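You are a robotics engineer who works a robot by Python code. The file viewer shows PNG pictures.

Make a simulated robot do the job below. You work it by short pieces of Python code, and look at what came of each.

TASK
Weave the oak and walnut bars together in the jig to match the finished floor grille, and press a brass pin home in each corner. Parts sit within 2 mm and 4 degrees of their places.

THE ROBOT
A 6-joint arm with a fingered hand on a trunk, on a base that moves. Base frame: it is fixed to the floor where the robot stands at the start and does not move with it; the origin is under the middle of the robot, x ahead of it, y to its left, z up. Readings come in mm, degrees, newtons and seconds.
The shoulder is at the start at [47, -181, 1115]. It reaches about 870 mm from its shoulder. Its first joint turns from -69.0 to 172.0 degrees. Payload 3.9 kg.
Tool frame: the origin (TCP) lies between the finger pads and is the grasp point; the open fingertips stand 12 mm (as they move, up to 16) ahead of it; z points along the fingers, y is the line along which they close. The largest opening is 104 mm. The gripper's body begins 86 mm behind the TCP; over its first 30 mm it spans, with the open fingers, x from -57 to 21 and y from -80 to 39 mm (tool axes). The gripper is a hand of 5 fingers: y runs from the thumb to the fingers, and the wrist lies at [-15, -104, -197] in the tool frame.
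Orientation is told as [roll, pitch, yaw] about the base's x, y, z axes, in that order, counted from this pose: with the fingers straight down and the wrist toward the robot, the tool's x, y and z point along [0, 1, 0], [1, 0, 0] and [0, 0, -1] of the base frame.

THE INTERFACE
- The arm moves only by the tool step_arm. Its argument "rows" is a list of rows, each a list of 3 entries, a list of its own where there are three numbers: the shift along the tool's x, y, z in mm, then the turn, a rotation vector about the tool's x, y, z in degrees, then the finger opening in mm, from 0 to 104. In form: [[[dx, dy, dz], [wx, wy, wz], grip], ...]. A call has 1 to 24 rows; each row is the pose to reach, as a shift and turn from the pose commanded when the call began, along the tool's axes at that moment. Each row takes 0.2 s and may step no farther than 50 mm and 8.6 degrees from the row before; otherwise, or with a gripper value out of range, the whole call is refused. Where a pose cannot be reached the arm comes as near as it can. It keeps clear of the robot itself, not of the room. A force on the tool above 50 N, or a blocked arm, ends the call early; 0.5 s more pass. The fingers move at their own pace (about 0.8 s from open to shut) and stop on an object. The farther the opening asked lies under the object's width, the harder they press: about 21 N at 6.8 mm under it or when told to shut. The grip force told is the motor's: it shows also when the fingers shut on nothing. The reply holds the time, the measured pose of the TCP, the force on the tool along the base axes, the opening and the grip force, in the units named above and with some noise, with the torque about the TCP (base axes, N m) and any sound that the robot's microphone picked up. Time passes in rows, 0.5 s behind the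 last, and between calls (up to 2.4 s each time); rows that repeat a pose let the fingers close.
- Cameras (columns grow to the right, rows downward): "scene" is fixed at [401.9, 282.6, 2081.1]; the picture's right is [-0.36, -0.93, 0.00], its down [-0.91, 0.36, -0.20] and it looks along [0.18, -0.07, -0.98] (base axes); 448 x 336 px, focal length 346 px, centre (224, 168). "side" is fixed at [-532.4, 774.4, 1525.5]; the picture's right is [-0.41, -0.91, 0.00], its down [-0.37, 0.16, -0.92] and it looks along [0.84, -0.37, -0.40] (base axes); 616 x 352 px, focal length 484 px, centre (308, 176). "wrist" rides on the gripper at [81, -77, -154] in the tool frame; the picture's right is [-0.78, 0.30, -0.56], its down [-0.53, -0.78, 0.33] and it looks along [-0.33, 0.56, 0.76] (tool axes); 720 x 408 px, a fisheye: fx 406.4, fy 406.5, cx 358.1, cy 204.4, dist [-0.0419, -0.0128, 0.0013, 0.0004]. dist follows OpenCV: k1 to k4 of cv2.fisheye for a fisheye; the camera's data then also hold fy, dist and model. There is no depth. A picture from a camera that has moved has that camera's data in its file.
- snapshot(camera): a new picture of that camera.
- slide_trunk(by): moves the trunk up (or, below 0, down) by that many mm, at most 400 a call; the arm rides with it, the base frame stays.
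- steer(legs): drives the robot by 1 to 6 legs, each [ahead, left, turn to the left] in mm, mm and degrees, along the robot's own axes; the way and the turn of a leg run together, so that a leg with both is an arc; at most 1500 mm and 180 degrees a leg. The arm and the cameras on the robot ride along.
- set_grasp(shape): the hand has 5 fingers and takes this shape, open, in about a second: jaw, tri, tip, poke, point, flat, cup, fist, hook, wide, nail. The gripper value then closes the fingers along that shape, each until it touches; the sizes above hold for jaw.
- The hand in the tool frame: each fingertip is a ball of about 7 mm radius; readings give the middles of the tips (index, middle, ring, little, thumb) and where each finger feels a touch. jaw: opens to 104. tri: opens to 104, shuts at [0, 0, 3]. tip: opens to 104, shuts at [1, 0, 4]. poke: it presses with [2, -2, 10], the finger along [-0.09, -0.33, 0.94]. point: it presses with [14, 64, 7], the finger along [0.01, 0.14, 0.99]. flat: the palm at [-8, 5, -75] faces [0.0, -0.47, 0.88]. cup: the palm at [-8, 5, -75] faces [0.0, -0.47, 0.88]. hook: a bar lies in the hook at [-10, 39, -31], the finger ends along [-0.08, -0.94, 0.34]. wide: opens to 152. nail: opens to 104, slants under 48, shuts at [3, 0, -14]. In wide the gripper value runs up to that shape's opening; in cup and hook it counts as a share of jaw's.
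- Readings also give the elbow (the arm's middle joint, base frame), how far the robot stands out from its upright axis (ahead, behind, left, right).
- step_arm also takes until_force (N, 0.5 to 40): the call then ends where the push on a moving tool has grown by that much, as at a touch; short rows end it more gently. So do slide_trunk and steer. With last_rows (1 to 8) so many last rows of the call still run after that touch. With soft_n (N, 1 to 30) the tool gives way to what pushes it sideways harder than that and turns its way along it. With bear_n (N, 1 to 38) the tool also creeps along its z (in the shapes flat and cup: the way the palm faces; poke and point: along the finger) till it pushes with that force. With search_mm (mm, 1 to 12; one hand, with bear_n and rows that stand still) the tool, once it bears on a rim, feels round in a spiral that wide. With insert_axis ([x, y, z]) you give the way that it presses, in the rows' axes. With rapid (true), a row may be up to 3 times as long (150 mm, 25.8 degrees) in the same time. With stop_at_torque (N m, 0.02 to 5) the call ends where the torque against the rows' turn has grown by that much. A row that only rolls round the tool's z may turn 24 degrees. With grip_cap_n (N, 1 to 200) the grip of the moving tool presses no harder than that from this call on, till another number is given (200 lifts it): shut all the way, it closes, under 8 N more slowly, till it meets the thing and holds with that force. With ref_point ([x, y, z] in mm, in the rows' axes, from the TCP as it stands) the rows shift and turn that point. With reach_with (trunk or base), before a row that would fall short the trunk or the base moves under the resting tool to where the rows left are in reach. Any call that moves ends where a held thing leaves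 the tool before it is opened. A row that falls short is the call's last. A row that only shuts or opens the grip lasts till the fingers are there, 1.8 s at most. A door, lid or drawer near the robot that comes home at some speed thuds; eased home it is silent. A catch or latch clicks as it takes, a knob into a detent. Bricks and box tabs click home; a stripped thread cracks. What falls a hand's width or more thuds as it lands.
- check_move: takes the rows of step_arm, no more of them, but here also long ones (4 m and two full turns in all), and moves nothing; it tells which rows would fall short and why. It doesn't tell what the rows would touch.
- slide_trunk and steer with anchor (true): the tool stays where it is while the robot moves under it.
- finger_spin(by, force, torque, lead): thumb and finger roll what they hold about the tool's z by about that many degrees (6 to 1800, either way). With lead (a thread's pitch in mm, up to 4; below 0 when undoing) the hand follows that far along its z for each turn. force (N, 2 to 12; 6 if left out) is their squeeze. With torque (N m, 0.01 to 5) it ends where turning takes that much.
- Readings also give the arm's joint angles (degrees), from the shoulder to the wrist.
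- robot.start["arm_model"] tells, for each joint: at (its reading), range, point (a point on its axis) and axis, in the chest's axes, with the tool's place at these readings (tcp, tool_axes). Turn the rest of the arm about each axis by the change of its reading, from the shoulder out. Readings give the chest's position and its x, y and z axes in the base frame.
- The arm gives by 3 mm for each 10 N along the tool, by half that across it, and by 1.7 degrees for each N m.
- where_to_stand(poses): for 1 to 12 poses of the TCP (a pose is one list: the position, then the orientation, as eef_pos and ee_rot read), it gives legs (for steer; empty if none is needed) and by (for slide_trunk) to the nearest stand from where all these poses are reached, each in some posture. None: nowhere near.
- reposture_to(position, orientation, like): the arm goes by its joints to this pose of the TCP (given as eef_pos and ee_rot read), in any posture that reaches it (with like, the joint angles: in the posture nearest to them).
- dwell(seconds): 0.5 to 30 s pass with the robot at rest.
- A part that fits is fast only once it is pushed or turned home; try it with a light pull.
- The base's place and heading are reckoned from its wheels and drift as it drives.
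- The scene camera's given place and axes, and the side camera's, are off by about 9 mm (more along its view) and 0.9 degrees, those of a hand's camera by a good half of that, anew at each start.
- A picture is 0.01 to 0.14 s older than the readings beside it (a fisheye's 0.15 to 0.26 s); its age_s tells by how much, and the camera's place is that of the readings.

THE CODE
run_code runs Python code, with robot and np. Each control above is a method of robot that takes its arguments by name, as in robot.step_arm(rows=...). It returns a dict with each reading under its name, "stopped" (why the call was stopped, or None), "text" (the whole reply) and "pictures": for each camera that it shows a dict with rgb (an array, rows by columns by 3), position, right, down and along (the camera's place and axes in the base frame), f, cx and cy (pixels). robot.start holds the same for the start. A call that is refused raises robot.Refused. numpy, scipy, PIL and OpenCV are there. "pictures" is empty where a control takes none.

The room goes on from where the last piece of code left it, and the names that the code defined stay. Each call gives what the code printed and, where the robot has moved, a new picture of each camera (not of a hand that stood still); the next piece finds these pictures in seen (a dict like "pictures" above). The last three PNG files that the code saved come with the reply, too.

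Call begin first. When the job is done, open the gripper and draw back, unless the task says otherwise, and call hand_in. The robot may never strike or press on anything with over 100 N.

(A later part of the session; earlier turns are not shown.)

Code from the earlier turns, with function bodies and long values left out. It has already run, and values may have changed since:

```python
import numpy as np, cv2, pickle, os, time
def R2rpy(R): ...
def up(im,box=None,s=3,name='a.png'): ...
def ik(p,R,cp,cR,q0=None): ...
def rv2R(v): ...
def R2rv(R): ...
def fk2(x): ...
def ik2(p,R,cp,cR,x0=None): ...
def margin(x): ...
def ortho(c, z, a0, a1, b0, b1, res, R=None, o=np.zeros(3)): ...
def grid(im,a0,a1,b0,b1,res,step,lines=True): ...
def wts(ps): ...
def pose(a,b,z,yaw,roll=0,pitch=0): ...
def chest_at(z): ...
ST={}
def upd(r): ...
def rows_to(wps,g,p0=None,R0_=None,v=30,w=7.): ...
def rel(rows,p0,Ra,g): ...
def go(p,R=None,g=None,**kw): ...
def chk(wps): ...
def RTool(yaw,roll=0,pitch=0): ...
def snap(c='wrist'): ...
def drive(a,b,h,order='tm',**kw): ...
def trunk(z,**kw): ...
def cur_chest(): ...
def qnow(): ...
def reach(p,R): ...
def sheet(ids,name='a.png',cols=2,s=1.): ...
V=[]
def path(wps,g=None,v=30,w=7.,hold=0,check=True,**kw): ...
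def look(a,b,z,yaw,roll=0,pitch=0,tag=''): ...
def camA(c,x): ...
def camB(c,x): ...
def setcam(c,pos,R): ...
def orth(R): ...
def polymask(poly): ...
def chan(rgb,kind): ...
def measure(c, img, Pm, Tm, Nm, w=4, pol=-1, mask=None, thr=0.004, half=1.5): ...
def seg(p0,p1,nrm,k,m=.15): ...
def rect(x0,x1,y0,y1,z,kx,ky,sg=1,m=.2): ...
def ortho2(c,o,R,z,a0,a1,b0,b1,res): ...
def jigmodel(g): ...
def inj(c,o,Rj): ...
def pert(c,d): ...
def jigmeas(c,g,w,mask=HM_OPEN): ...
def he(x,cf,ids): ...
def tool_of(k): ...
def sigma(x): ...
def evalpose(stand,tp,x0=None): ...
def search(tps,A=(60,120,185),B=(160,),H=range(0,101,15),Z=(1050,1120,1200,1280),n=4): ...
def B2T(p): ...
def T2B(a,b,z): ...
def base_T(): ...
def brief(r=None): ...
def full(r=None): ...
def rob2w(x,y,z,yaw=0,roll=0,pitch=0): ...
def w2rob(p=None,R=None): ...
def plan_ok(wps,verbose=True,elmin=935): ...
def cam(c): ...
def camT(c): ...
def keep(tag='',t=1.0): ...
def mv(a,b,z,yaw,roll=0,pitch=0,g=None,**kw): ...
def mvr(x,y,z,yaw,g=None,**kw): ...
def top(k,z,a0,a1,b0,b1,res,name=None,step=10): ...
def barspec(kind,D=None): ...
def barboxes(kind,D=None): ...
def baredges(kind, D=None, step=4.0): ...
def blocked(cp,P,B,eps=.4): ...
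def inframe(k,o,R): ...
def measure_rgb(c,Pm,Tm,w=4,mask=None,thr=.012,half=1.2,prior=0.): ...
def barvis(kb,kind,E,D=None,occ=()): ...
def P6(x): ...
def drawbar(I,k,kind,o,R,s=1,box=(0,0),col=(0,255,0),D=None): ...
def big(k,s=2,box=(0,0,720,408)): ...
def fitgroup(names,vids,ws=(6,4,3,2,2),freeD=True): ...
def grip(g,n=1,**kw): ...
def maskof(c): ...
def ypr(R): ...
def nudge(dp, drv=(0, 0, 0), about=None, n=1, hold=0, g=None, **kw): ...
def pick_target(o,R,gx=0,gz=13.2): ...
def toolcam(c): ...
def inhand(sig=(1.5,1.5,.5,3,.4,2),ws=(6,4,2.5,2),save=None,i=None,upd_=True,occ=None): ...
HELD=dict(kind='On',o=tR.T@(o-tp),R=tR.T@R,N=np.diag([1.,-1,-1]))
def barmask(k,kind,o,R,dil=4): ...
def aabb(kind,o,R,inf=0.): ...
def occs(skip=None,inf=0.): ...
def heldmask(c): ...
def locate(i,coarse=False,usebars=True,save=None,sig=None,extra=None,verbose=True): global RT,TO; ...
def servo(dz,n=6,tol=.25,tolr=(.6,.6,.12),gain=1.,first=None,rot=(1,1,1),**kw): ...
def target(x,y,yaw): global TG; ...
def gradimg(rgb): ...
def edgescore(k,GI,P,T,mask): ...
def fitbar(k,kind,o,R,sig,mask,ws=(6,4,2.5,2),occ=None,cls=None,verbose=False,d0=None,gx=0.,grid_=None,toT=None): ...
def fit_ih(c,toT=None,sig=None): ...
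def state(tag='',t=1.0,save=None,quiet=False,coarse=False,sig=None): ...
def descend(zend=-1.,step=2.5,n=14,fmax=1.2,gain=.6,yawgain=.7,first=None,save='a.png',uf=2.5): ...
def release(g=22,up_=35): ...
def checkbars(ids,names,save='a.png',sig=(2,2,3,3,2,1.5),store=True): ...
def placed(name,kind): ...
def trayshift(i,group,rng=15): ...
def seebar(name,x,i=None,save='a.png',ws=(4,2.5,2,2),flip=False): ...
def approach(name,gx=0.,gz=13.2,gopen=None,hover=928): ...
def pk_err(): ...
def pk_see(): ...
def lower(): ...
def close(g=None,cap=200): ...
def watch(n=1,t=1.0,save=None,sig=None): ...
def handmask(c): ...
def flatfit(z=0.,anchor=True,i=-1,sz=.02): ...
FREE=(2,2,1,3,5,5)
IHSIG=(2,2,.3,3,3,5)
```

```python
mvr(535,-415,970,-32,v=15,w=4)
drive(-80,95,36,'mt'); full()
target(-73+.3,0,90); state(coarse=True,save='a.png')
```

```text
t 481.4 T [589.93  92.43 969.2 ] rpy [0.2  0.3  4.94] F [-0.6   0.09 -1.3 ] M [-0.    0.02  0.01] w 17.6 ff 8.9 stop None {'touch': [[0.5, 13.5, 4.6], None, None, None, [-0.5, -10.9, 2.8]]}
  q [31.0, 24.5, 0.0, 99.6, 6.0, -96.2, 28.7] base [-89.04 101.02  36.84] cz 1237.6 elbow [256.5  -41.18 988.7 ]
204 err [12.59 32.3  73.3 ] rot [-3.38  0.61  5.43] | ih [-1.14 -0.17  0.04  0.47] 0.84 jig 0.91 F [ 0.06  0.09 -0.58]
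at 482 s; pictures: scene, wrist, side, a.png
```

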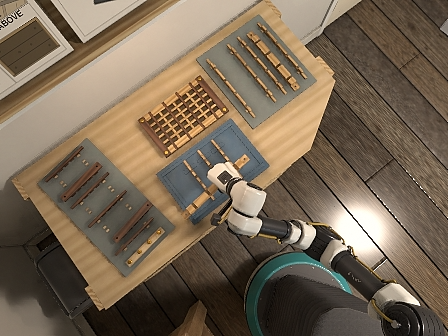

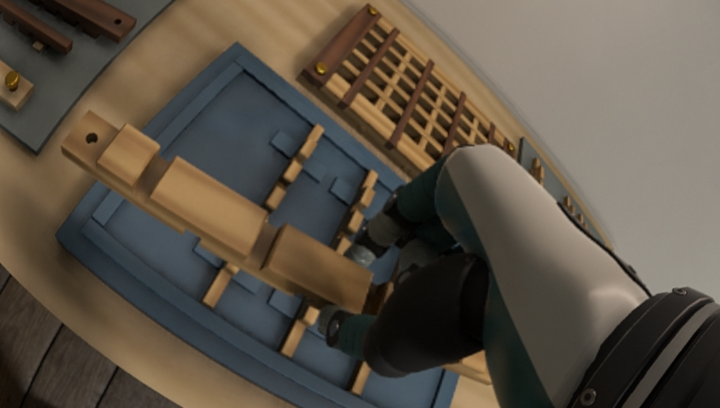

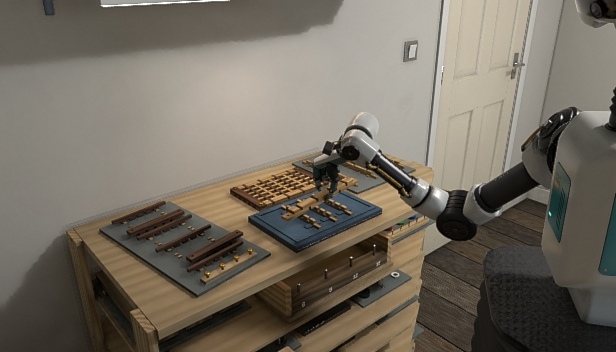

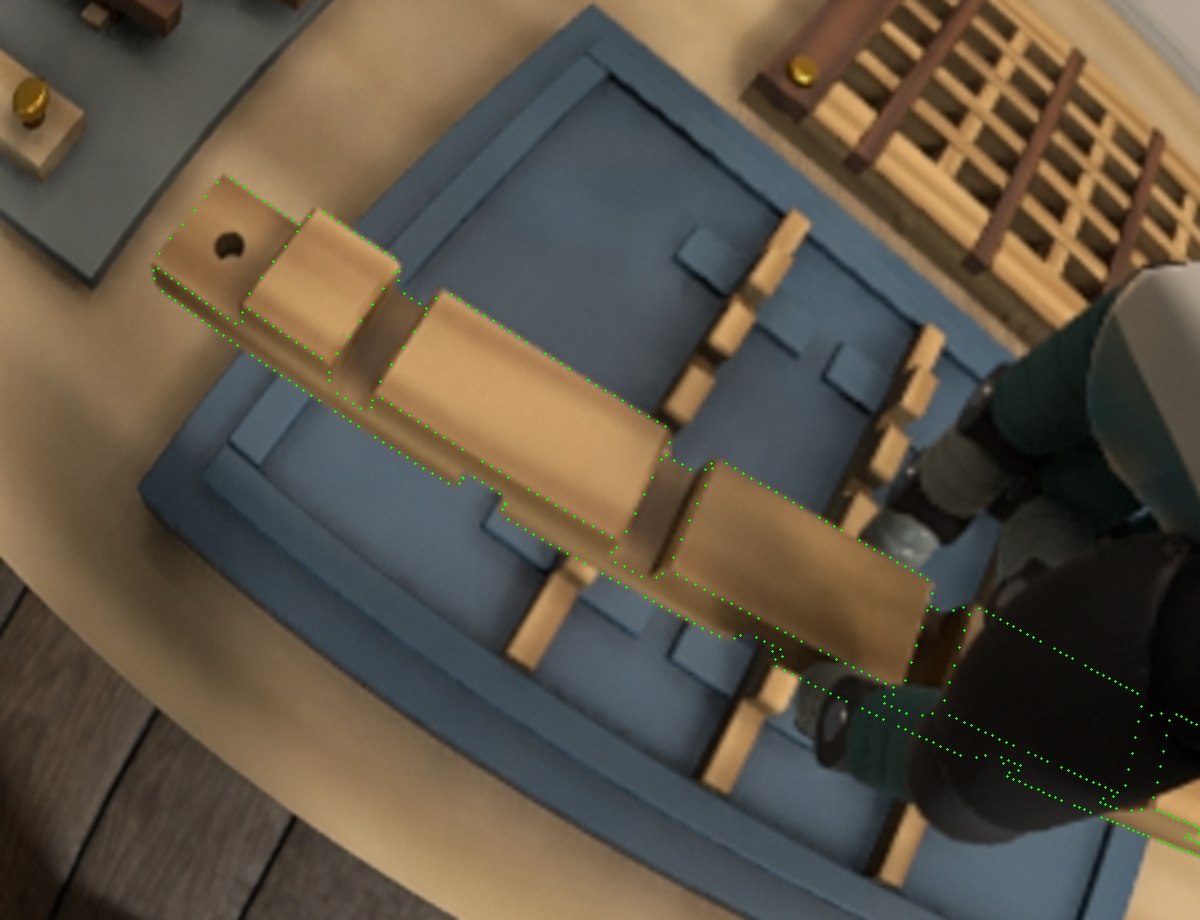

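```python
target(-73,-.23,90)
servo(38,n=3,tol=1,tolr=(.5,1.5,.8),t=.8)
fr=servo(22,n=10,tol=.3,tolr=(.35,1.,.2),t=.8,save='a.png')
```

```text
205 err [12.87 32.52 73.3 ] rot [-3.33  0.59  5.44] | ih [-1.18 -0.17  0.02  0.48] 0.84 jig 0.91 F [ 0.14 -0.13 -0.59]
206 err [ 0.52  1.25 38.03] rot [-0.57  0.6   0.04] | ih [-0.82 -0.11 -0.    0.45] 0.79 jig 0.87 F [-0.02 -0.17 -0.77]
207 err [-0.18  0.37 38.08] rot [0.14 0.71 0.03] | ih [-0.83 -0.11 -0.07  0.42] 0.77 jig 0.86 F [ 0.05 -0.22 -0.54]
208 err [-0.2   0.4  38.08] rot [0.15 0.73 0.03] | ih [-0.85 -0.12 -0.04  0.43] 0.78 jig 0.85 F [ 0.15  0.21 -0.68]
209 err [ 0.5  -1.46 21.42] rot [-0.11  0.04  0.16] | ih [-0.8  -0.06  0.25  0.51] 0.81 jig 0.86 F [ 0.21 -0.16 -0.87]
210 err [-0.58  0.22 22.44] rot [-0.28  0.08  0.07] | ih [-0.65 -0.02  0.25  0.44] 0.82 jig 0.84 F [-0.    0.28 -0.44]
211 err [ 0.86  0.23 22.44] rot [ 0.33  0.08 -0.79] | ih [-0.54  0.04  0.48 -0.42] 0.78 jig 0.85 F [-0.04 -0.29 -0.74]
212 err [-0.53  0.35 22.25] rot [ 0.26  0.16 -0.31] | ih [-0.55  0.03  0.49 -0.43] 0.79 jig 0.84 F [ 0.09  0.13 -0.54]
213 err [-0.91 -0.51 21.96] rot [-0.11  0.59  0.2 ] | ih [-0.55  0.03  0.52 -0.44] 0.81 jig 0.82 F [-0.04  0.04 -0.82]
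214 err [-0.66  0.01 21.68] rot [-1.27 -1.31  1.63] | ih [-0.69  0.56 -0.63  1.54] 0.83 jig 0.83 F [ 0.23 -0.04 -0.41]
215 err [ 0.81  0.83 22.22] rot [ 0.13  0.1  -0.4 ] | ih [-0.33  0.44 -0.4   0.78] 0.86 jig 0.82 F [ 0.32  0.27 -0.68]
216 err [-0.23  0.26 22.74] rot [ 0.14  0.11 -0.4 ] | ih [-0.39  0.42 -0.37  0.79] 0.84 jig 0.81 F [ 0.   -0.15 -0.45]
217 err [-0.46 -0.47 21.34] rot [0.28 0.16 0.12] | ih [-0.51  0.4  -0.37  0.82] 0.82 jig 0.84 F [-0.37 -0.12 -0.83]
218 err [ 0.15 -0.78 21.93] rot [-0.27  0.15  0.2 ] | ih [-0.78  0.29 -0.4   0.89] 0.82 jig 0.83 F [ 0.1   0.31 -0.52]
at 503 s; pictures: scene, wrist, side, a.png
```

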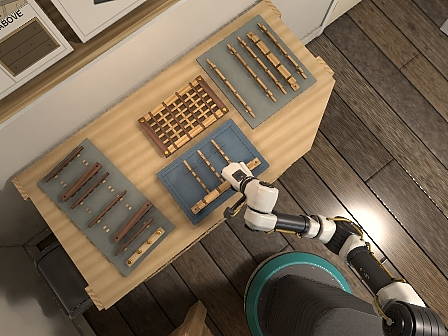

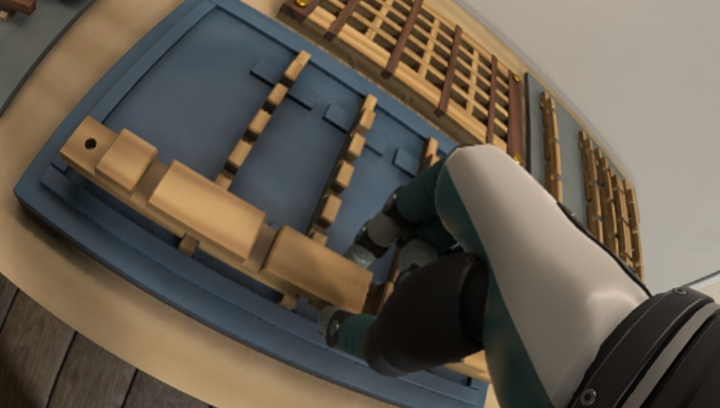

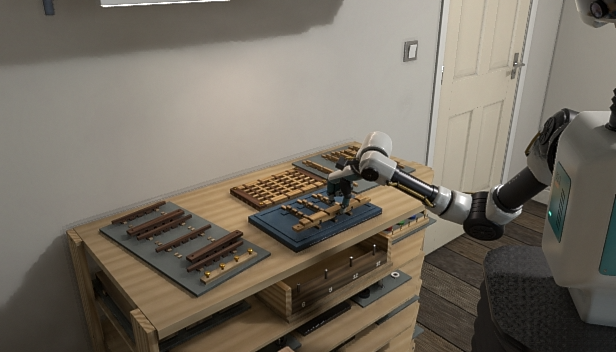

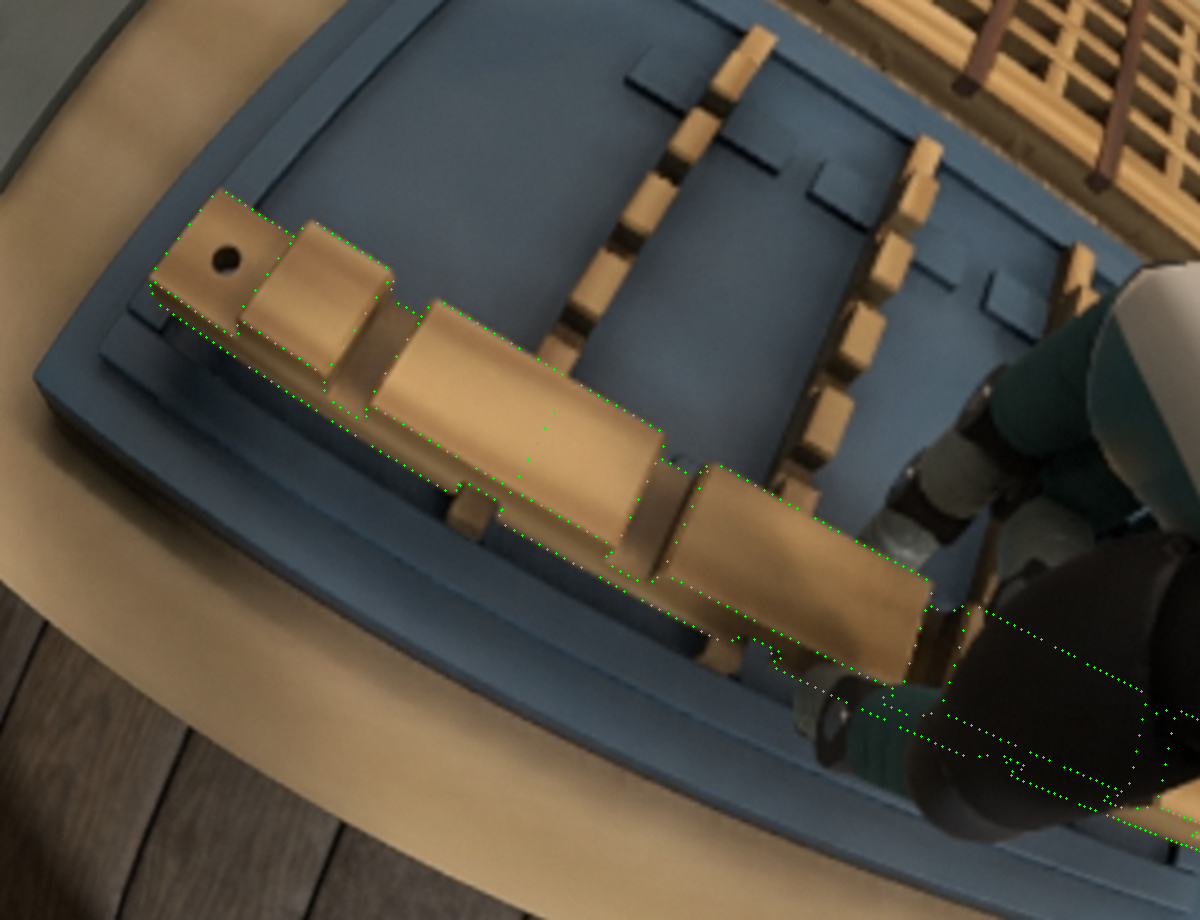

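```python
src = r'''
def creep(zstop,step=2.,n=14,gain=.55,yawgain=.6,fstop=.9,first=None,save='a.png',uf=2.5,t=.8,off=(0,0),pitchgain=0.,W=0.):
    e,er=state(t=t) if first is None else first
    for j in range(n):
        if ST['Fm'][2]+W>fstop or e[2]<zstop+.5: break
        if ST['inf']['inl']<.45 or V[-1]['inl']<.5: print('poor fit'); break
        d=np.array([-(e[0]-off[0])*gain,-(e[1]-off[1])*gain,-min(step,max(.7,e[2]-zstop))]); yw=np.clip(-er[2]*yawgain,-1.5,1.5) if abs(er[2])>.15 else 0
        r=nudge(d,[-er[0]*pitchgain,-er[1]*pitchgain,yw],about=ST['bar'][0],until_force=uf)
        if r['stopped']: print('  force stop')
        e,er=state(save=save,t=t)
    return e,er
'''
open('h24.py','w').write(src); exec(src)
fr=creep(11,W=.65)
```

```text
219 err [ 0.35  0.79 21.9 ] rot [ 0.16  0.26 -1.86] | ih [-0.22  0.24 -0.29 -1.16] 0.8 jig 0.83 F [-0.21  0.11 -0.76]
220 err [ 0.3  -0.52 19.35] rot [0.   0.4  0.41] | ih [-0.71  0.13 -0.22  0.11] 0.81 jig 0.82 F [ 0.25  0.27 -0.37]
221 err [-0.61 -0.37 17.23] rot [-0.06  0.47  0.42] | ih [-0.63  0.17 -0.18  0.1 ] 0.81 jig 0.82 F [-0.14  0.1  -0.74]
222 err [ 0.08 -0.13 15.01] rot [-0.11  0.51  0.39] | ih [-0.69  0.16 -0.17  0.1 ] 0.8 jig 0.8 F [-0.09 -0.   -0.57]
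223 err [ 0.69 -0.3  13.1 ] rot [ 0.14  0.26 -0.06] | ih [-0.62  0.19 -0.19  0.14] 0.84 jig 0.78 F [ 0.03 -0.   -0.66]
224 err [ 0.03  0.1  11.86] rot [ 0.13  0.27 -0.13] | ih [-0.68  0.19 -0.17  0.12] 0.82 jig 0.79 F [ 0.01  0.23 -0.51]
225 err [-0.22  0.99 10.63] rot [ 0.15  0.29 -0.15] | ih [-0.61  0.21 -0.15  0.1 ] 0.82 jig 0.76 F [ 0.13  0.09 -0.74]
at 512 s; pictures: scene, wrist, side, a.png
```

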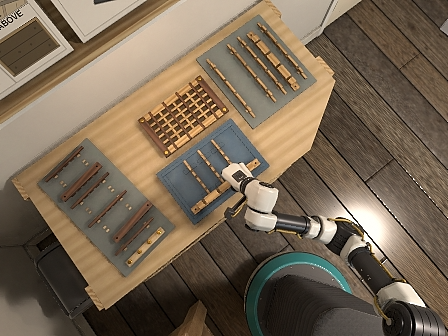

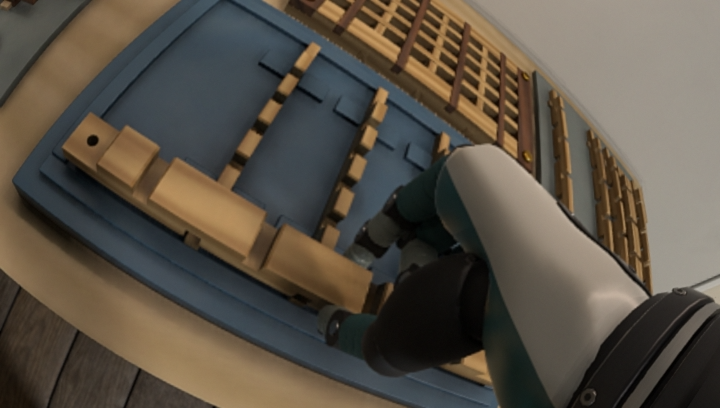

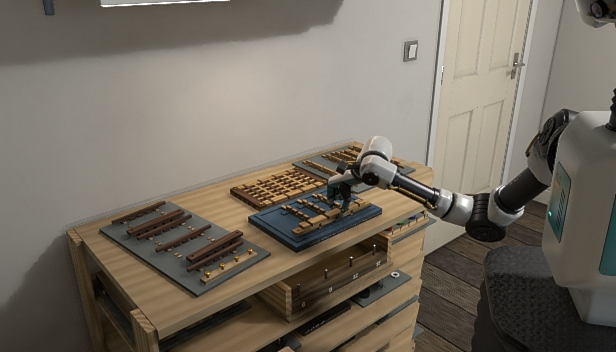

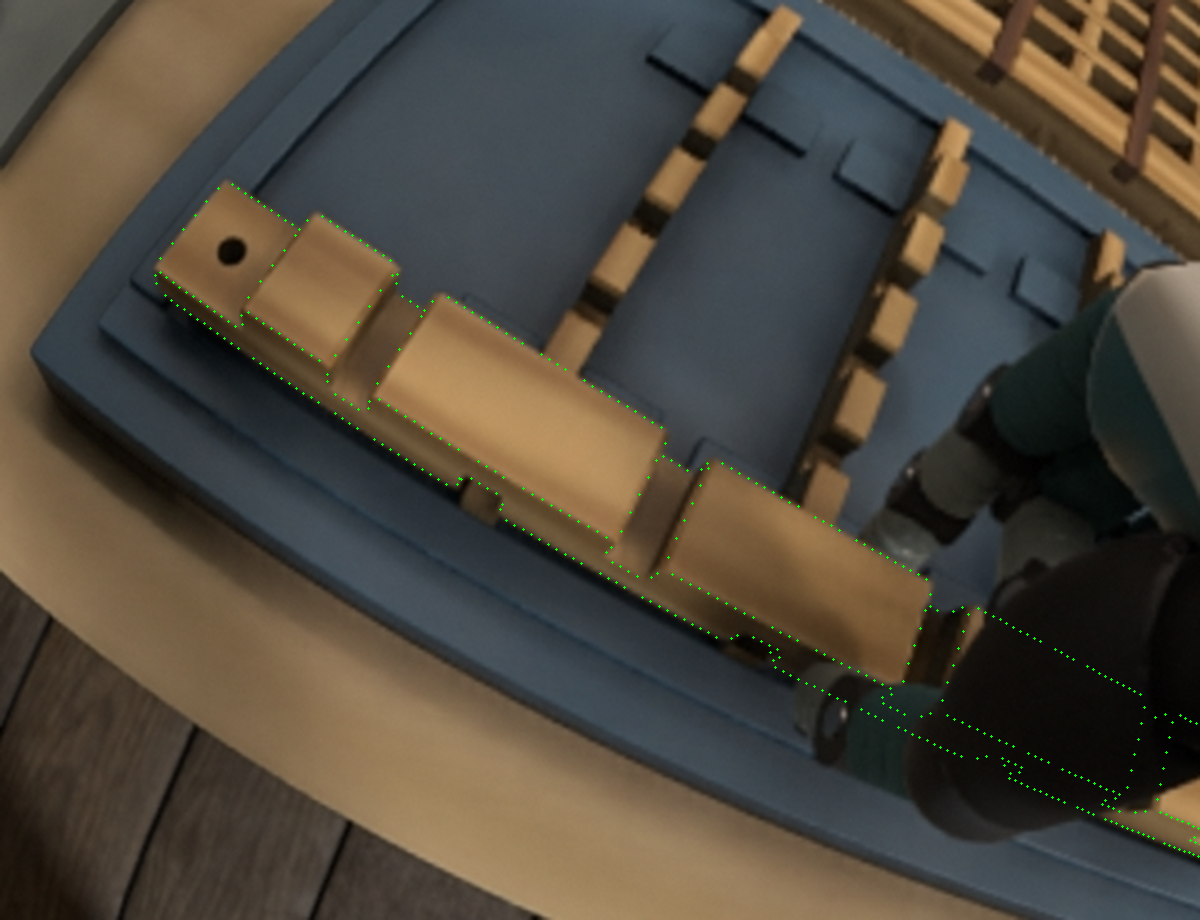

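```python
src = r'''
def gate(zg,tol=(.45,.45,.3),thru=2.5,hover=1.3,n=16,W=0.,first=None,gain=.75,t=.8,off=(0,0),save='a.png',ptol=.5):
    """get the bar's bottom from just above height zg to below it"""
    e,er=state(t=t) if first is None else first; ax=0 if HELD['kind'][0]=='L' else 1
    for j in range(n):
        if ST['inf']['inl']<.45 or V[-1]['inl']<.5: print('poor fit'); return None
        f=ST['Fm'][2]+W; ex=e[:2]-off
        if e[2]<zg-1.4 and f<.8 or e[2]<zg-2.2: print('  through'); return e,er
        ok=abs(ex[0])<tol[0] and abs(ex[1])<tol[1] and abs(er[2])<tol[2]
        if f>.7:
            d=[0,0,max(1.,zg+hover-e[2])]; rv=[0,0,0]; print('  touch, lift')
        elif ok or e[2]<zg-.6:
            d=[-ex[0]*.4,-ex[1]*.4,-(e[2]-zg)-thru]; rv=[0,0,0]; print('  go')
        else:
            d=[-ex[0]*gain,-ex[1]*gain,np.clip(zg+hover-e[2],-2,2)*.7 if abs(zg+hover-e[2])>.5 else 0]; rv=np.zeros(3)
            if abs(er[2])>tol[2]*.7: rv[2]=-er[2]*.8
            if abs(er[ax])>ptol: rv[ax]=-er[ax]*.6
        r=nudge(d,rv,about=ST['bar'][0],until_force=2.2 if d[2]<0 else 4)
        if r['stopped']: print('  force stop')
        e,er=state(save=save,t=t)
    print('  not through'); return None
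'''
open('h25.py','w').write(src); exec(src)
fr=gate(9.35,tol=(.6,.4,.35),W=.65)
```

```text
226 err [-0.24  0.92 10.7 ] rot [ 0.15  0.29 -0.11] | ih [-0.63  0.2  -0.14  0.1 ] 0.84 jig 0.78 F [-0.4   0.19 -0.64]
227 err [-0.08 -0.06 10.53] rot [ 0.15  0.27 -0.11] | ih [-0.66  0.2  -0.16  0.11] 0.83 jig 0.79 F [-0.15  0.16 -0.69]
  go
228 err [0.59 0.1  6.76] rot [ 0.13  0.38 -0.11] | ih [-0.65  0.19 -0.09  0.13] 0.83 jig 0.78 F [ 0.03 -0.   -1.06]
  through
at 516 s; pictures: scene, wrist, side, a.png
```

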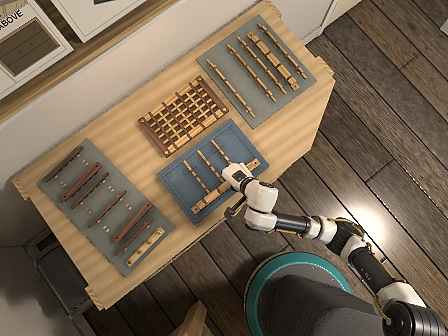

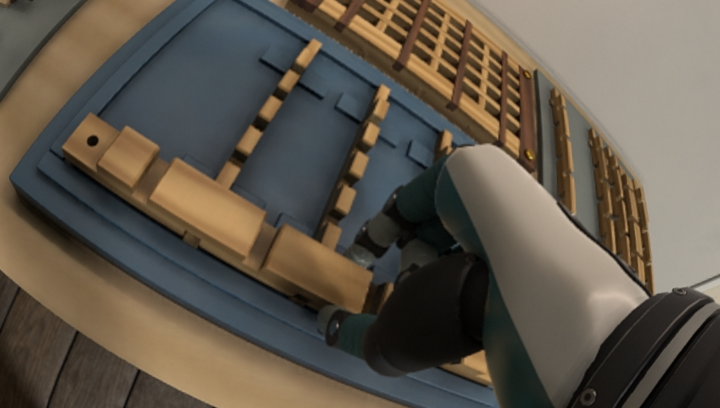

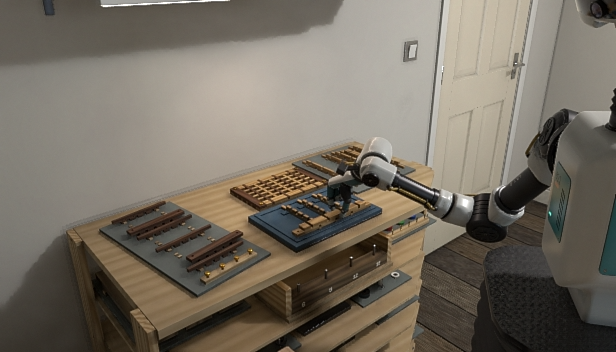

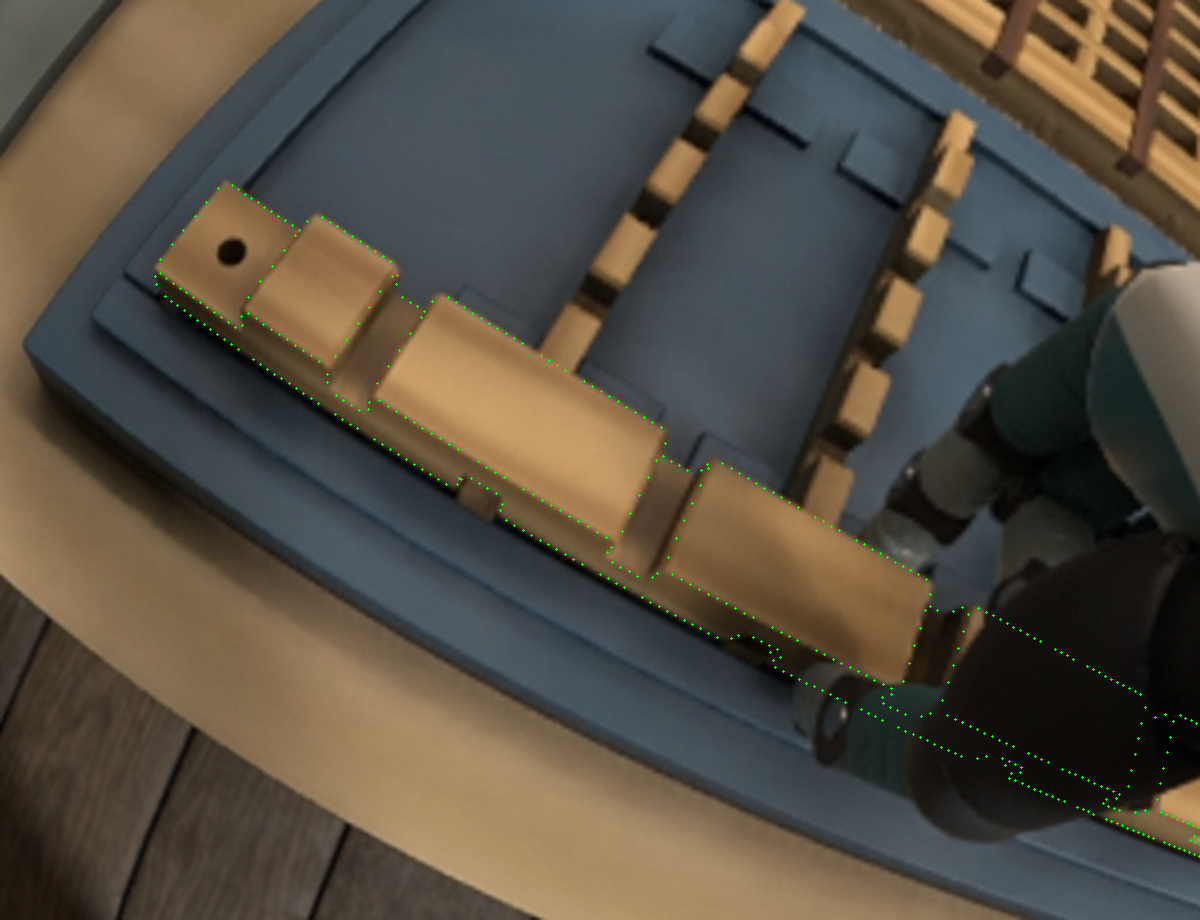

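```python
fr=gate(4.05,tol=(.5,.6,.25),W=.65,off=(.25,0))
if fr is not None: fr=creep(-1.5,step=1.5,first=fr,W=.65,fstop=1.5,off=(.2,0))
```

```text
229 err [0.6  0.09 6.81] rot [ 0.17  0.38 -0.11] | ih [-0.7   0.18 -0.09  0.15] 0.82 jig 0.8 F [-0.21 -0.1  -0.71]
  go
  force stop
230 err [ 0.73 -0.48  1.96] rot [-0.61 -0.2   0.06] | ih [-0.5  -0.1  -0.68  0.31] 0.75 jig 0.81 F [0.5  2.36 0.71]
  touch, lift
231 err [ 0.53 -0.34  3.94] rot [-1.46  0.13  0.04] | ih [-0.22  0.12 -0.39  0.25] 0.82 jig 0.78 F [ 0.12  2.64 -1.28]
  go
232 err [ 0.51 -0.54  3.26] rot [-0.45 -0.2   0.26] | ih [-0.51  0.   -0.69  0.53] 0.72 jig 0.77 F [ 0.32  2.46 -0.88]
  go
  force stop
233 err [ 0.36 -0.52  2.14] rot [-0.59  0.16  0.27] | ih [-0.58 -0.01 -0.28  0.61] 0.79 jig 0.79 F [0.71 2.41 0.46]
  touch, lift
234 err [ 0.14 -0.41  3.84] rot [-1.18  0.38  0.14] | ih [-0.41  0.06 -0.12  0.43] 0.8 jig 0.74 F [ 0.14  2.59 -1.3 ]
  go
235 err [ 0.28 -0.5   2.89] rot [-0.5  -0.13  0.19] | ih [-0.4  -0.03 -0.59  0.49] 0.73 jig 0.73 F [ 0.2   1.68 -0.46]
  go
236 err [ 0.19 -0.55  2.12] rot [-0.55  0.06  0.21] | ih [-0.45 -0.02 -0.39  0.55] 0.78 jig 0.77 F [0.43 2.05 0.94]
  touch, lift
237 err [ 0.17 -0.32  3.72] rot [-1.19  0.2   0.08] | ih [-0.31  0.04 -0.28  0.4 ] 0.82 jig 0.74 F [ 0.35  2.67 -1.35]
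  go
238 err [ 0.14 -0.56  3.14] rot [-0.45 -0.11  0.17] | ih [-0.43 -0.05 -0.64  0.47] 0.69 jig 0.73 F [ 0.14  1.91 -0.47]
  go
239 err [ 0.33 -0.49  2.17] rot [-0.55  0.06  0.18] | ih [-0.48 -0.2  -0.43  0.52] 0.72 jig 0.77 F [0.58 1.59 1.14]
  touch, lift
240 err [ 0.03 -0.36  3.78] rot [-1.23  0.33  0.1 ] | ih [-0.35  0.04 -0.16  0.43] 0.83 jig 0.71 F [ 0.19  2.38 -1.21]
  go
241 err [ 0.1  -0.51  2.36] rot [-0.63 -0.16  0.16] | ih [-0.42 -0.13 -0.67  0.53] 0.74 jig 0.76 F [ 0.18  2.09 -0.04]
  through
  force stop
242 err [ 0.47 -0.4   2.37] rot [-0.66  0.17  0.04] | ih [-0.46 -0.03 -0.36  0.41] 0.78 jig 0.79 F [0.33 1.02 0.27]
  force stop
243 err [ 0.1  -0.52  2.22] rot [-0.51  0.14  0.2 ] | ih [-0.59 -0.35 -0.39  0.57] 0.81 jig 0.81 F [0.52 1.54 0.64]
244 err [ 0.2  -0.38  2.19] rot [-0.53  0.21  0.17] | ih [-0.67 -0.26 -0.32  0.53] 0.78 jig 0.8 F [-0.6   0.73  1.54]
at 540 s; pictures: scene, wrist, side, a.png
```

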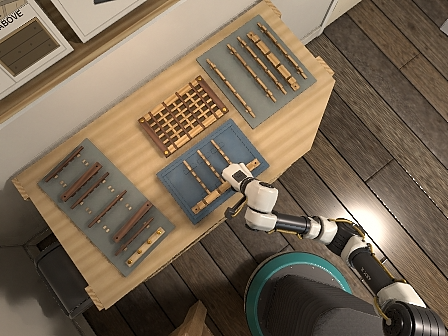

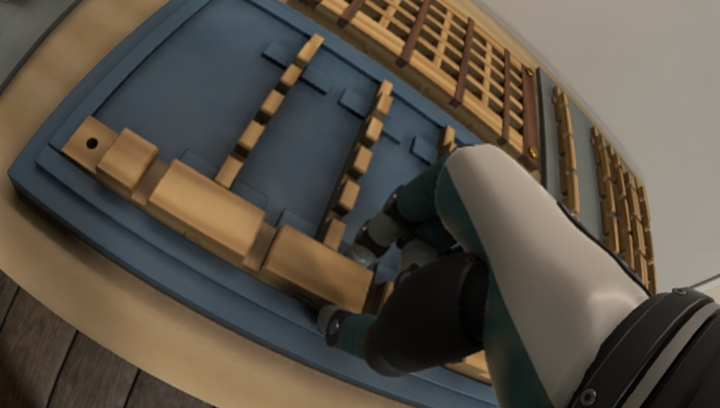

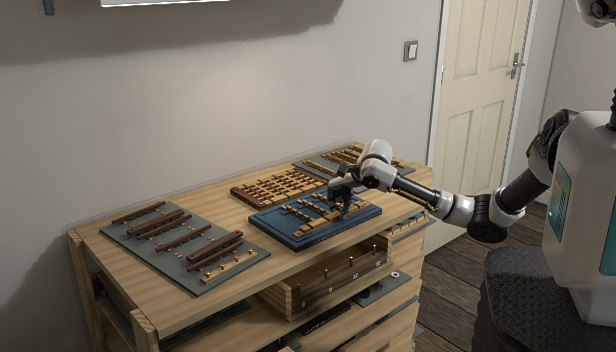

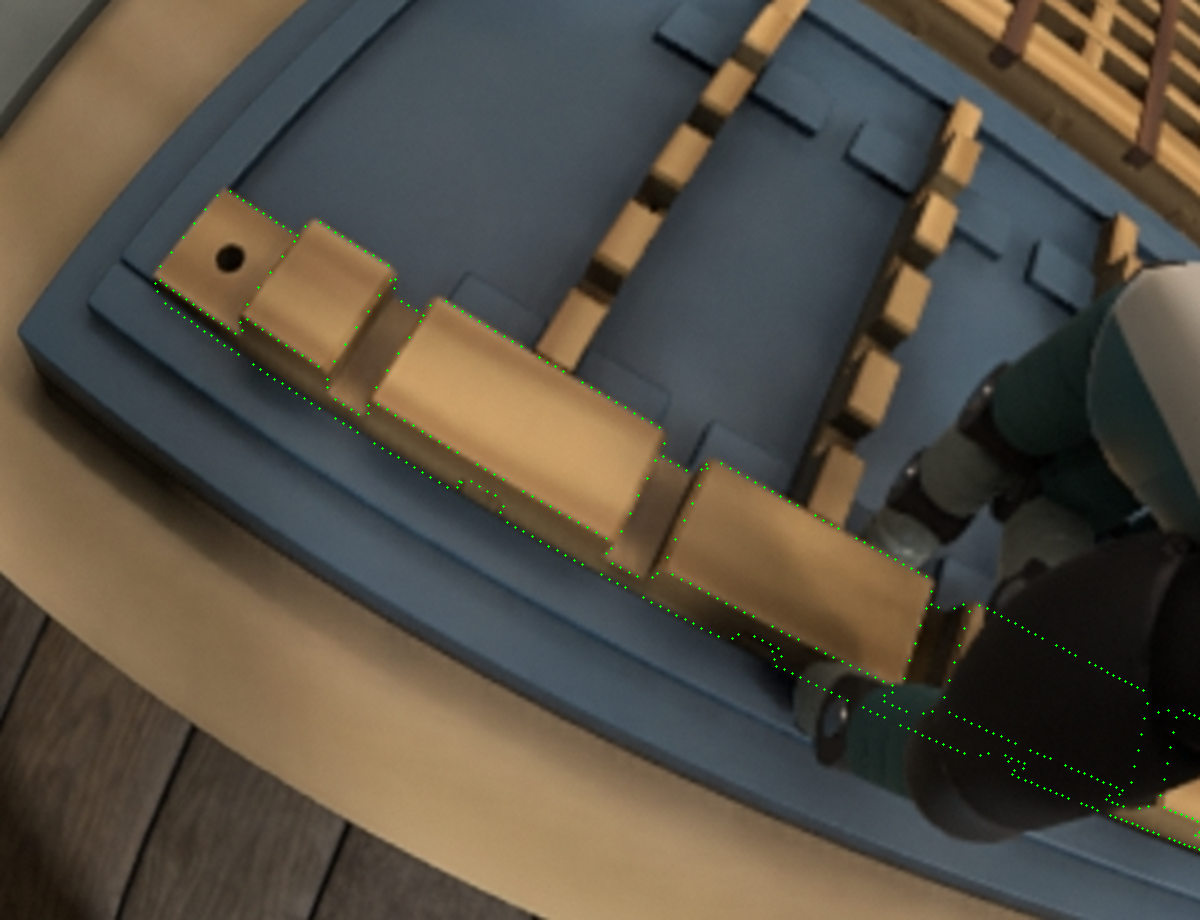

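```python
for i in list(range(225,245)):
    tp,tR=tool_of(V[i]['kT']); tp2,tR2=tool_of(camT(V[i])); print(i,tp,R2rpy(tR),'reading',tp2[2].round(2),V[i]['tp'][2],V[i]['tips'][0],V[i]['tips'][4])
print(HELD['o']+HELD['R']@[-14,0,0])
for z in (0,1,2): flatfit(z,anchor=False)
up(V[-1]['rgb'],(20,90,300,300),5,'a.png'); up(V[-1]['rgb'],(300,250,520,408),5,'b.png')
```

```text
225 [581.21  52.85 905.88] [ 4.94  0.11 -0.9 ] reading 904.79 903.9 [-0.8, 17.7, 3.8] [0.4, -16.8, 3.2]
226 [581.19  52.8  905.97] [ 4.92  0.1  -0.87] reading 904.79 903.9 [-0.8, 17.7, 3.8] [0.4, -16.8, 3.2]
227 [581.35  51.85 905.8 ] [ 4.93  0.1  -0.86] reading 906.35 906.0 [-0.8, 17.7, 3.8] [0.4, -16.8, 3.2]
228 [582.03  52.   902.05] [ 4.98  0.15 -0.89] reading 901.41 901.2 [-0.8, 17.7, 3.8] [0.4, -16.8, 3.2]
229 [582.03  52.04 902.12] [ 4.97  0.15 -0.9 ] reading 901.41 901.3 [-0.8, 17.7, 3.8] [0.4, -16.8, 3.2]
230 [581.81  51.44 897.64] [ 4.95  0.15 -0.89] reading 898.48 897.8 [-0.8, 17.7, 3.8] [0.4, -16.8, 3.2]
231 [581.89  51.49 899.79] [ 4.96  0.19 -0.87] reading 901.3 899.8 [-0.8, 17.7, 3.8] [0.4, -16.8, 3.2]
232 [581.73  51.35 898.8 ] [ 4.98  0.17 -0.92] reading 898.77 898.4 [-0.8, 17.7, 3.8] [-0.5, -17.0, 3.7]
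233 [581.65  51.48 897.66] [ 4.99  0.12 -0.99] reading 897.49 896.7 [-0.8, 17.7, 3.8] [-0.5, -17.0, 3.7]
234 [581.52  51.56 899.62] [ 4.94  0.17 -0.95] reading 899.85 900.1 [-0.8, 17.7, 3.8] [0.3, -17.2, 3.3]
235 [581.46  51.29 898.47] [ 4.98  0.14 -0.95] reading 899.5 897.6 [-0.8, 17.7, 3.8] [0.3, -17.2, 3.3]
236 [581.43  51.31 897.63] [ 5.02  0.12 -0.99] reading 897.74 897.9 [-0.8, 17.7, 3.8] [0.3, -17.2, 3.3]
237 [581.48  51.54 899.51] [ 4.95  0.15 -0.97] reading 899.55 900.0 [-0.8, 17.7, 3.8] [0.3, -17.2, 3.3]
238 [581.31  51.25 898.72] [ 4.95  0.2  -0.94] reading 899.5 898.3 [-0.8, 17.7, 3.8] [0.3, -17.2, 3.3]
239 [581.38  51.41 897.72] [ 4.96  0.17 -0.99] reading 897.76 897.0 [-0.8, 17.7, 3.8] [0.3, -17.2, 3.3]
240 [581.37  51.56 899.52] [ 4.92  0.16 -0.98] reading 900.52 898.9 [-0.8, 17.7, 3.8] [0.3, -17.2, 3.3]
241 [581.17  51.34 898.  ] [ 4.94  0.19 -1.02] reading 897.91 897.3 [-0.8, 17.7, 3.8] [0.3, -17.2, 3.3]
242 [581.69  51.49 897.91] [ 4.93  0.2  -1.02] reading 897.79 897.2 [-0.8, 17.7, 3.8] [0.3, -17.2, 3.3]
243 [581.03  51.47 897.81] [ 4.94  0.21 -1.01] reading 897.7 897.1 [-0.8, 17.7, 3.8] [0.3, -17.2, 3.3]
244 [581.22  51.7  897.69] [ 4.94  0.21 -1.01] reading 897.51 896.9 [-0.8, 17.7, 3.8] [0.3, -17.2, 3.3]
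[-0.76  2.07 17.27]
   flat [ 1.13 -0.21  0.  ] [ 0.   -0.09  0.34] 0.79
   flat [ 0.66 -0.46  1.  ] [0.   0.16 0.36] 0.81
   flat [ 0.19 -0.61  2.  ] [-0.    0.4   0.38] 0.81
at 540 s; pictures: a.png, b.png
```

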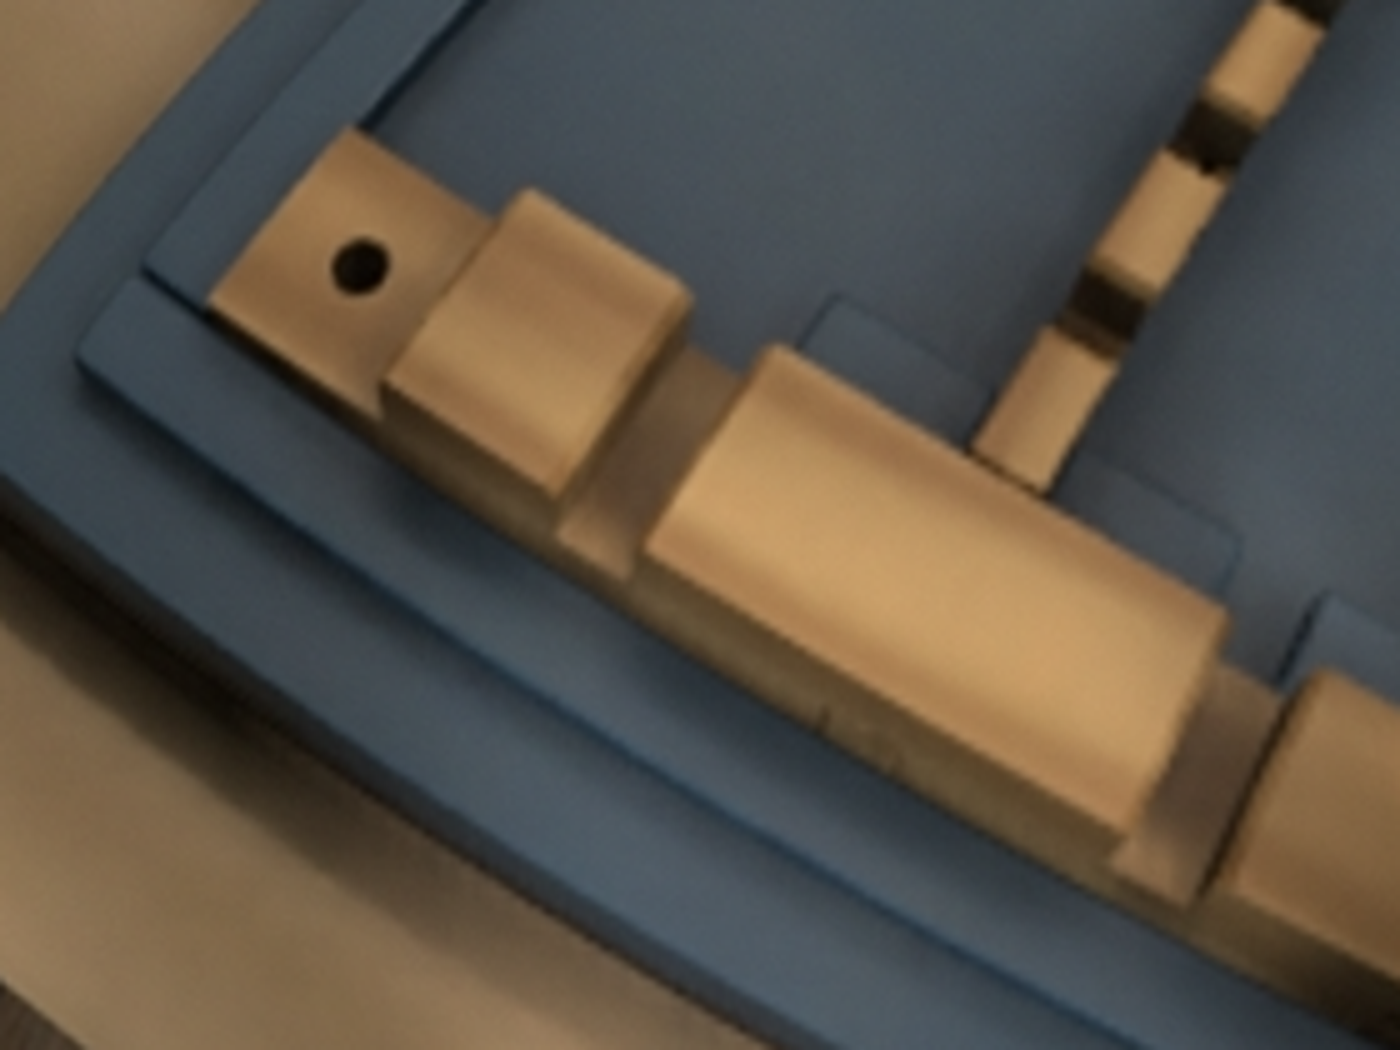

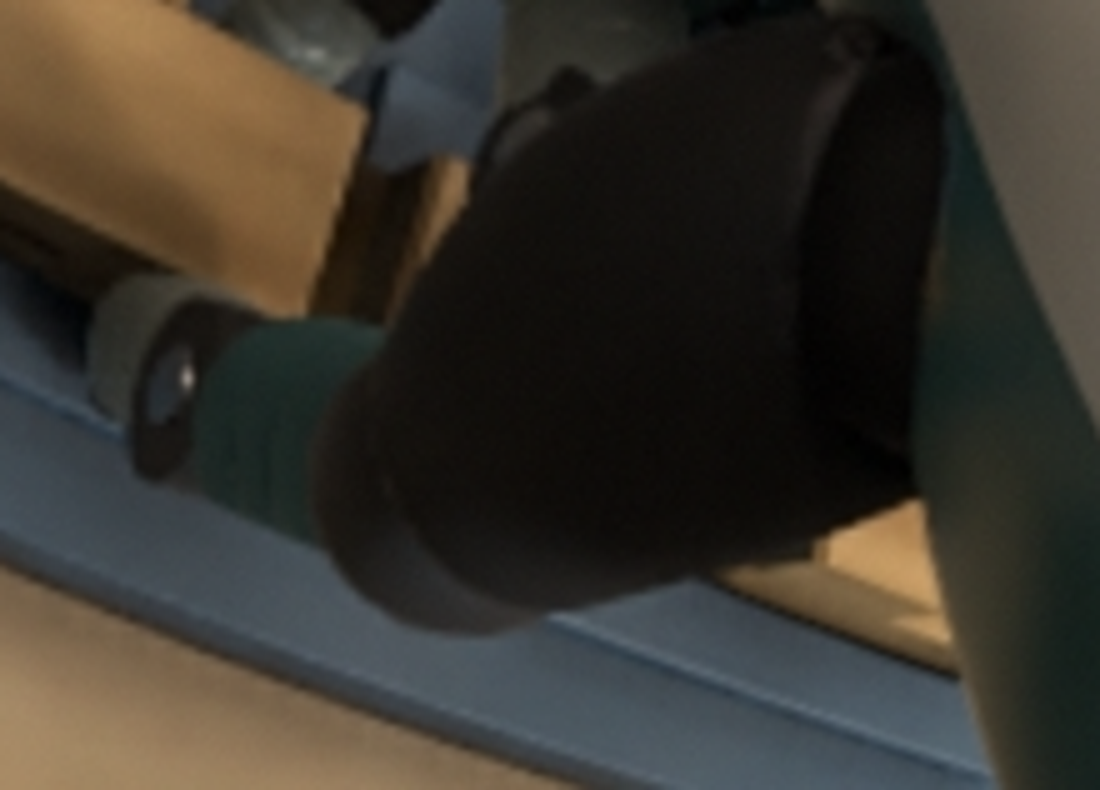

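```python
print(ST['r'].get('touch'),ST['r']['moment'])
r=nudge([0,.9,.8]); e,er=state(); print(ST['r'].get('touch'))
r=nudge([0,.2,-1.5],until_force=2.5); e,er=state(save='a.png'); print(ST['r'].get('touch'))
```

```text
[[0.3, 13.1, 3.8], None, None, None, [-0.4, -10.0, 3.0]] [0.0, -0.03, 0.0]
245 err [0.54 0.37 2.22] rot [-0.43  0.34  0.59] | ih [-1.26 -0.18 -0.23  0.7 ] 0.77 jig 0.75 F [-0.51 -2.7  -0.58]
[[0.3, 13.1, 4.1], None, None, None, [-0.3, -10.0, 3.7]]
246 err [0.4  0.43 1.24] rot [-0.05  0.1   0.5 ] | ih [-1.3  -0.29 -0.42  0.64] 0.73 jig 0.78 F [-0.04 -2.95  0.84]
[[0.0, 12.5, 3.5], None, None, None, [-0.7, -11.9, 3.6]]
at 544 s; pictures: scene, wrist, side, a.png
```

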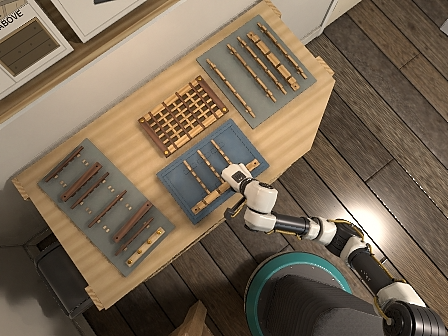

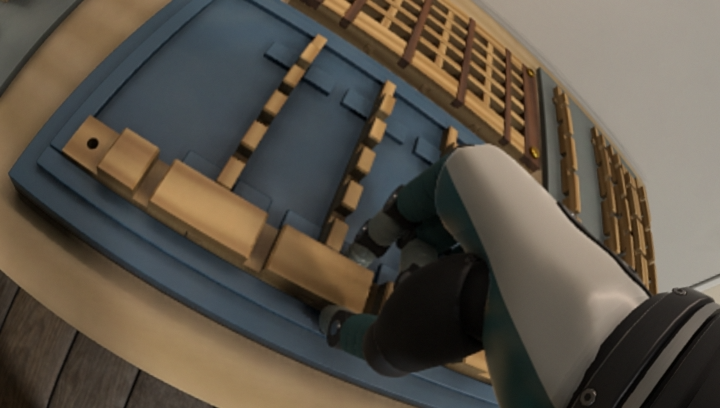

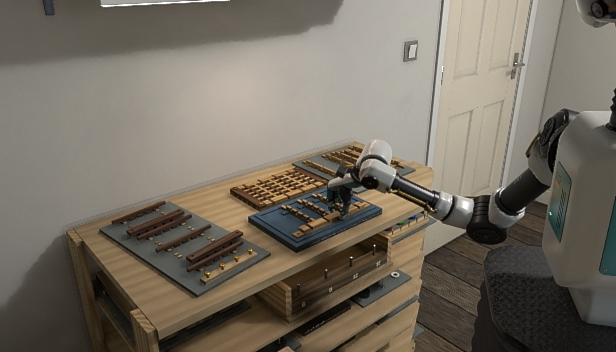

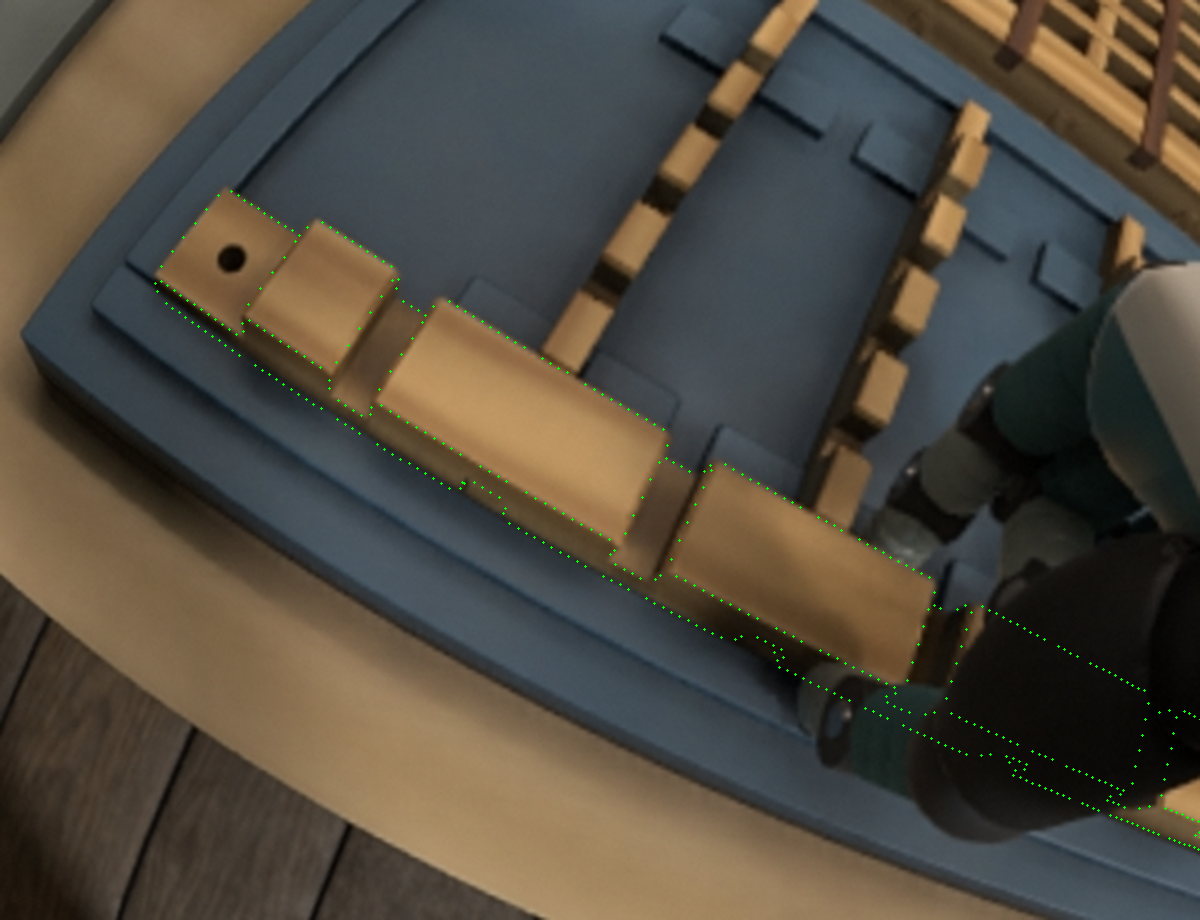

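```python
r=nudge([0,-.7,0]); e,er=state()
r=nudge([0,0,-1.],until_force=3); e,er=state(save='a.png'); print(tool_of(V[-1]['kT'])[0])
```

```text
247 err [0.55 0.38 1.15] rot [0.07 1.32 0.54] | ih [-1.1  -0.49  0.88  0.57] 0.77 jig 0.78 F [-0.   -1.97  1.08]
248 err [0.21 0.66 1.26] rot [-0.13  1.59  0.37] | ih [-0.77 -0.36  1.32  0.41] 0.73 jig 0.78 F [ 0.61 -2.33  2.89]
[581.49  52.74 896.25]
at 546 s; pictures: scene, wrist, side, a.png
```

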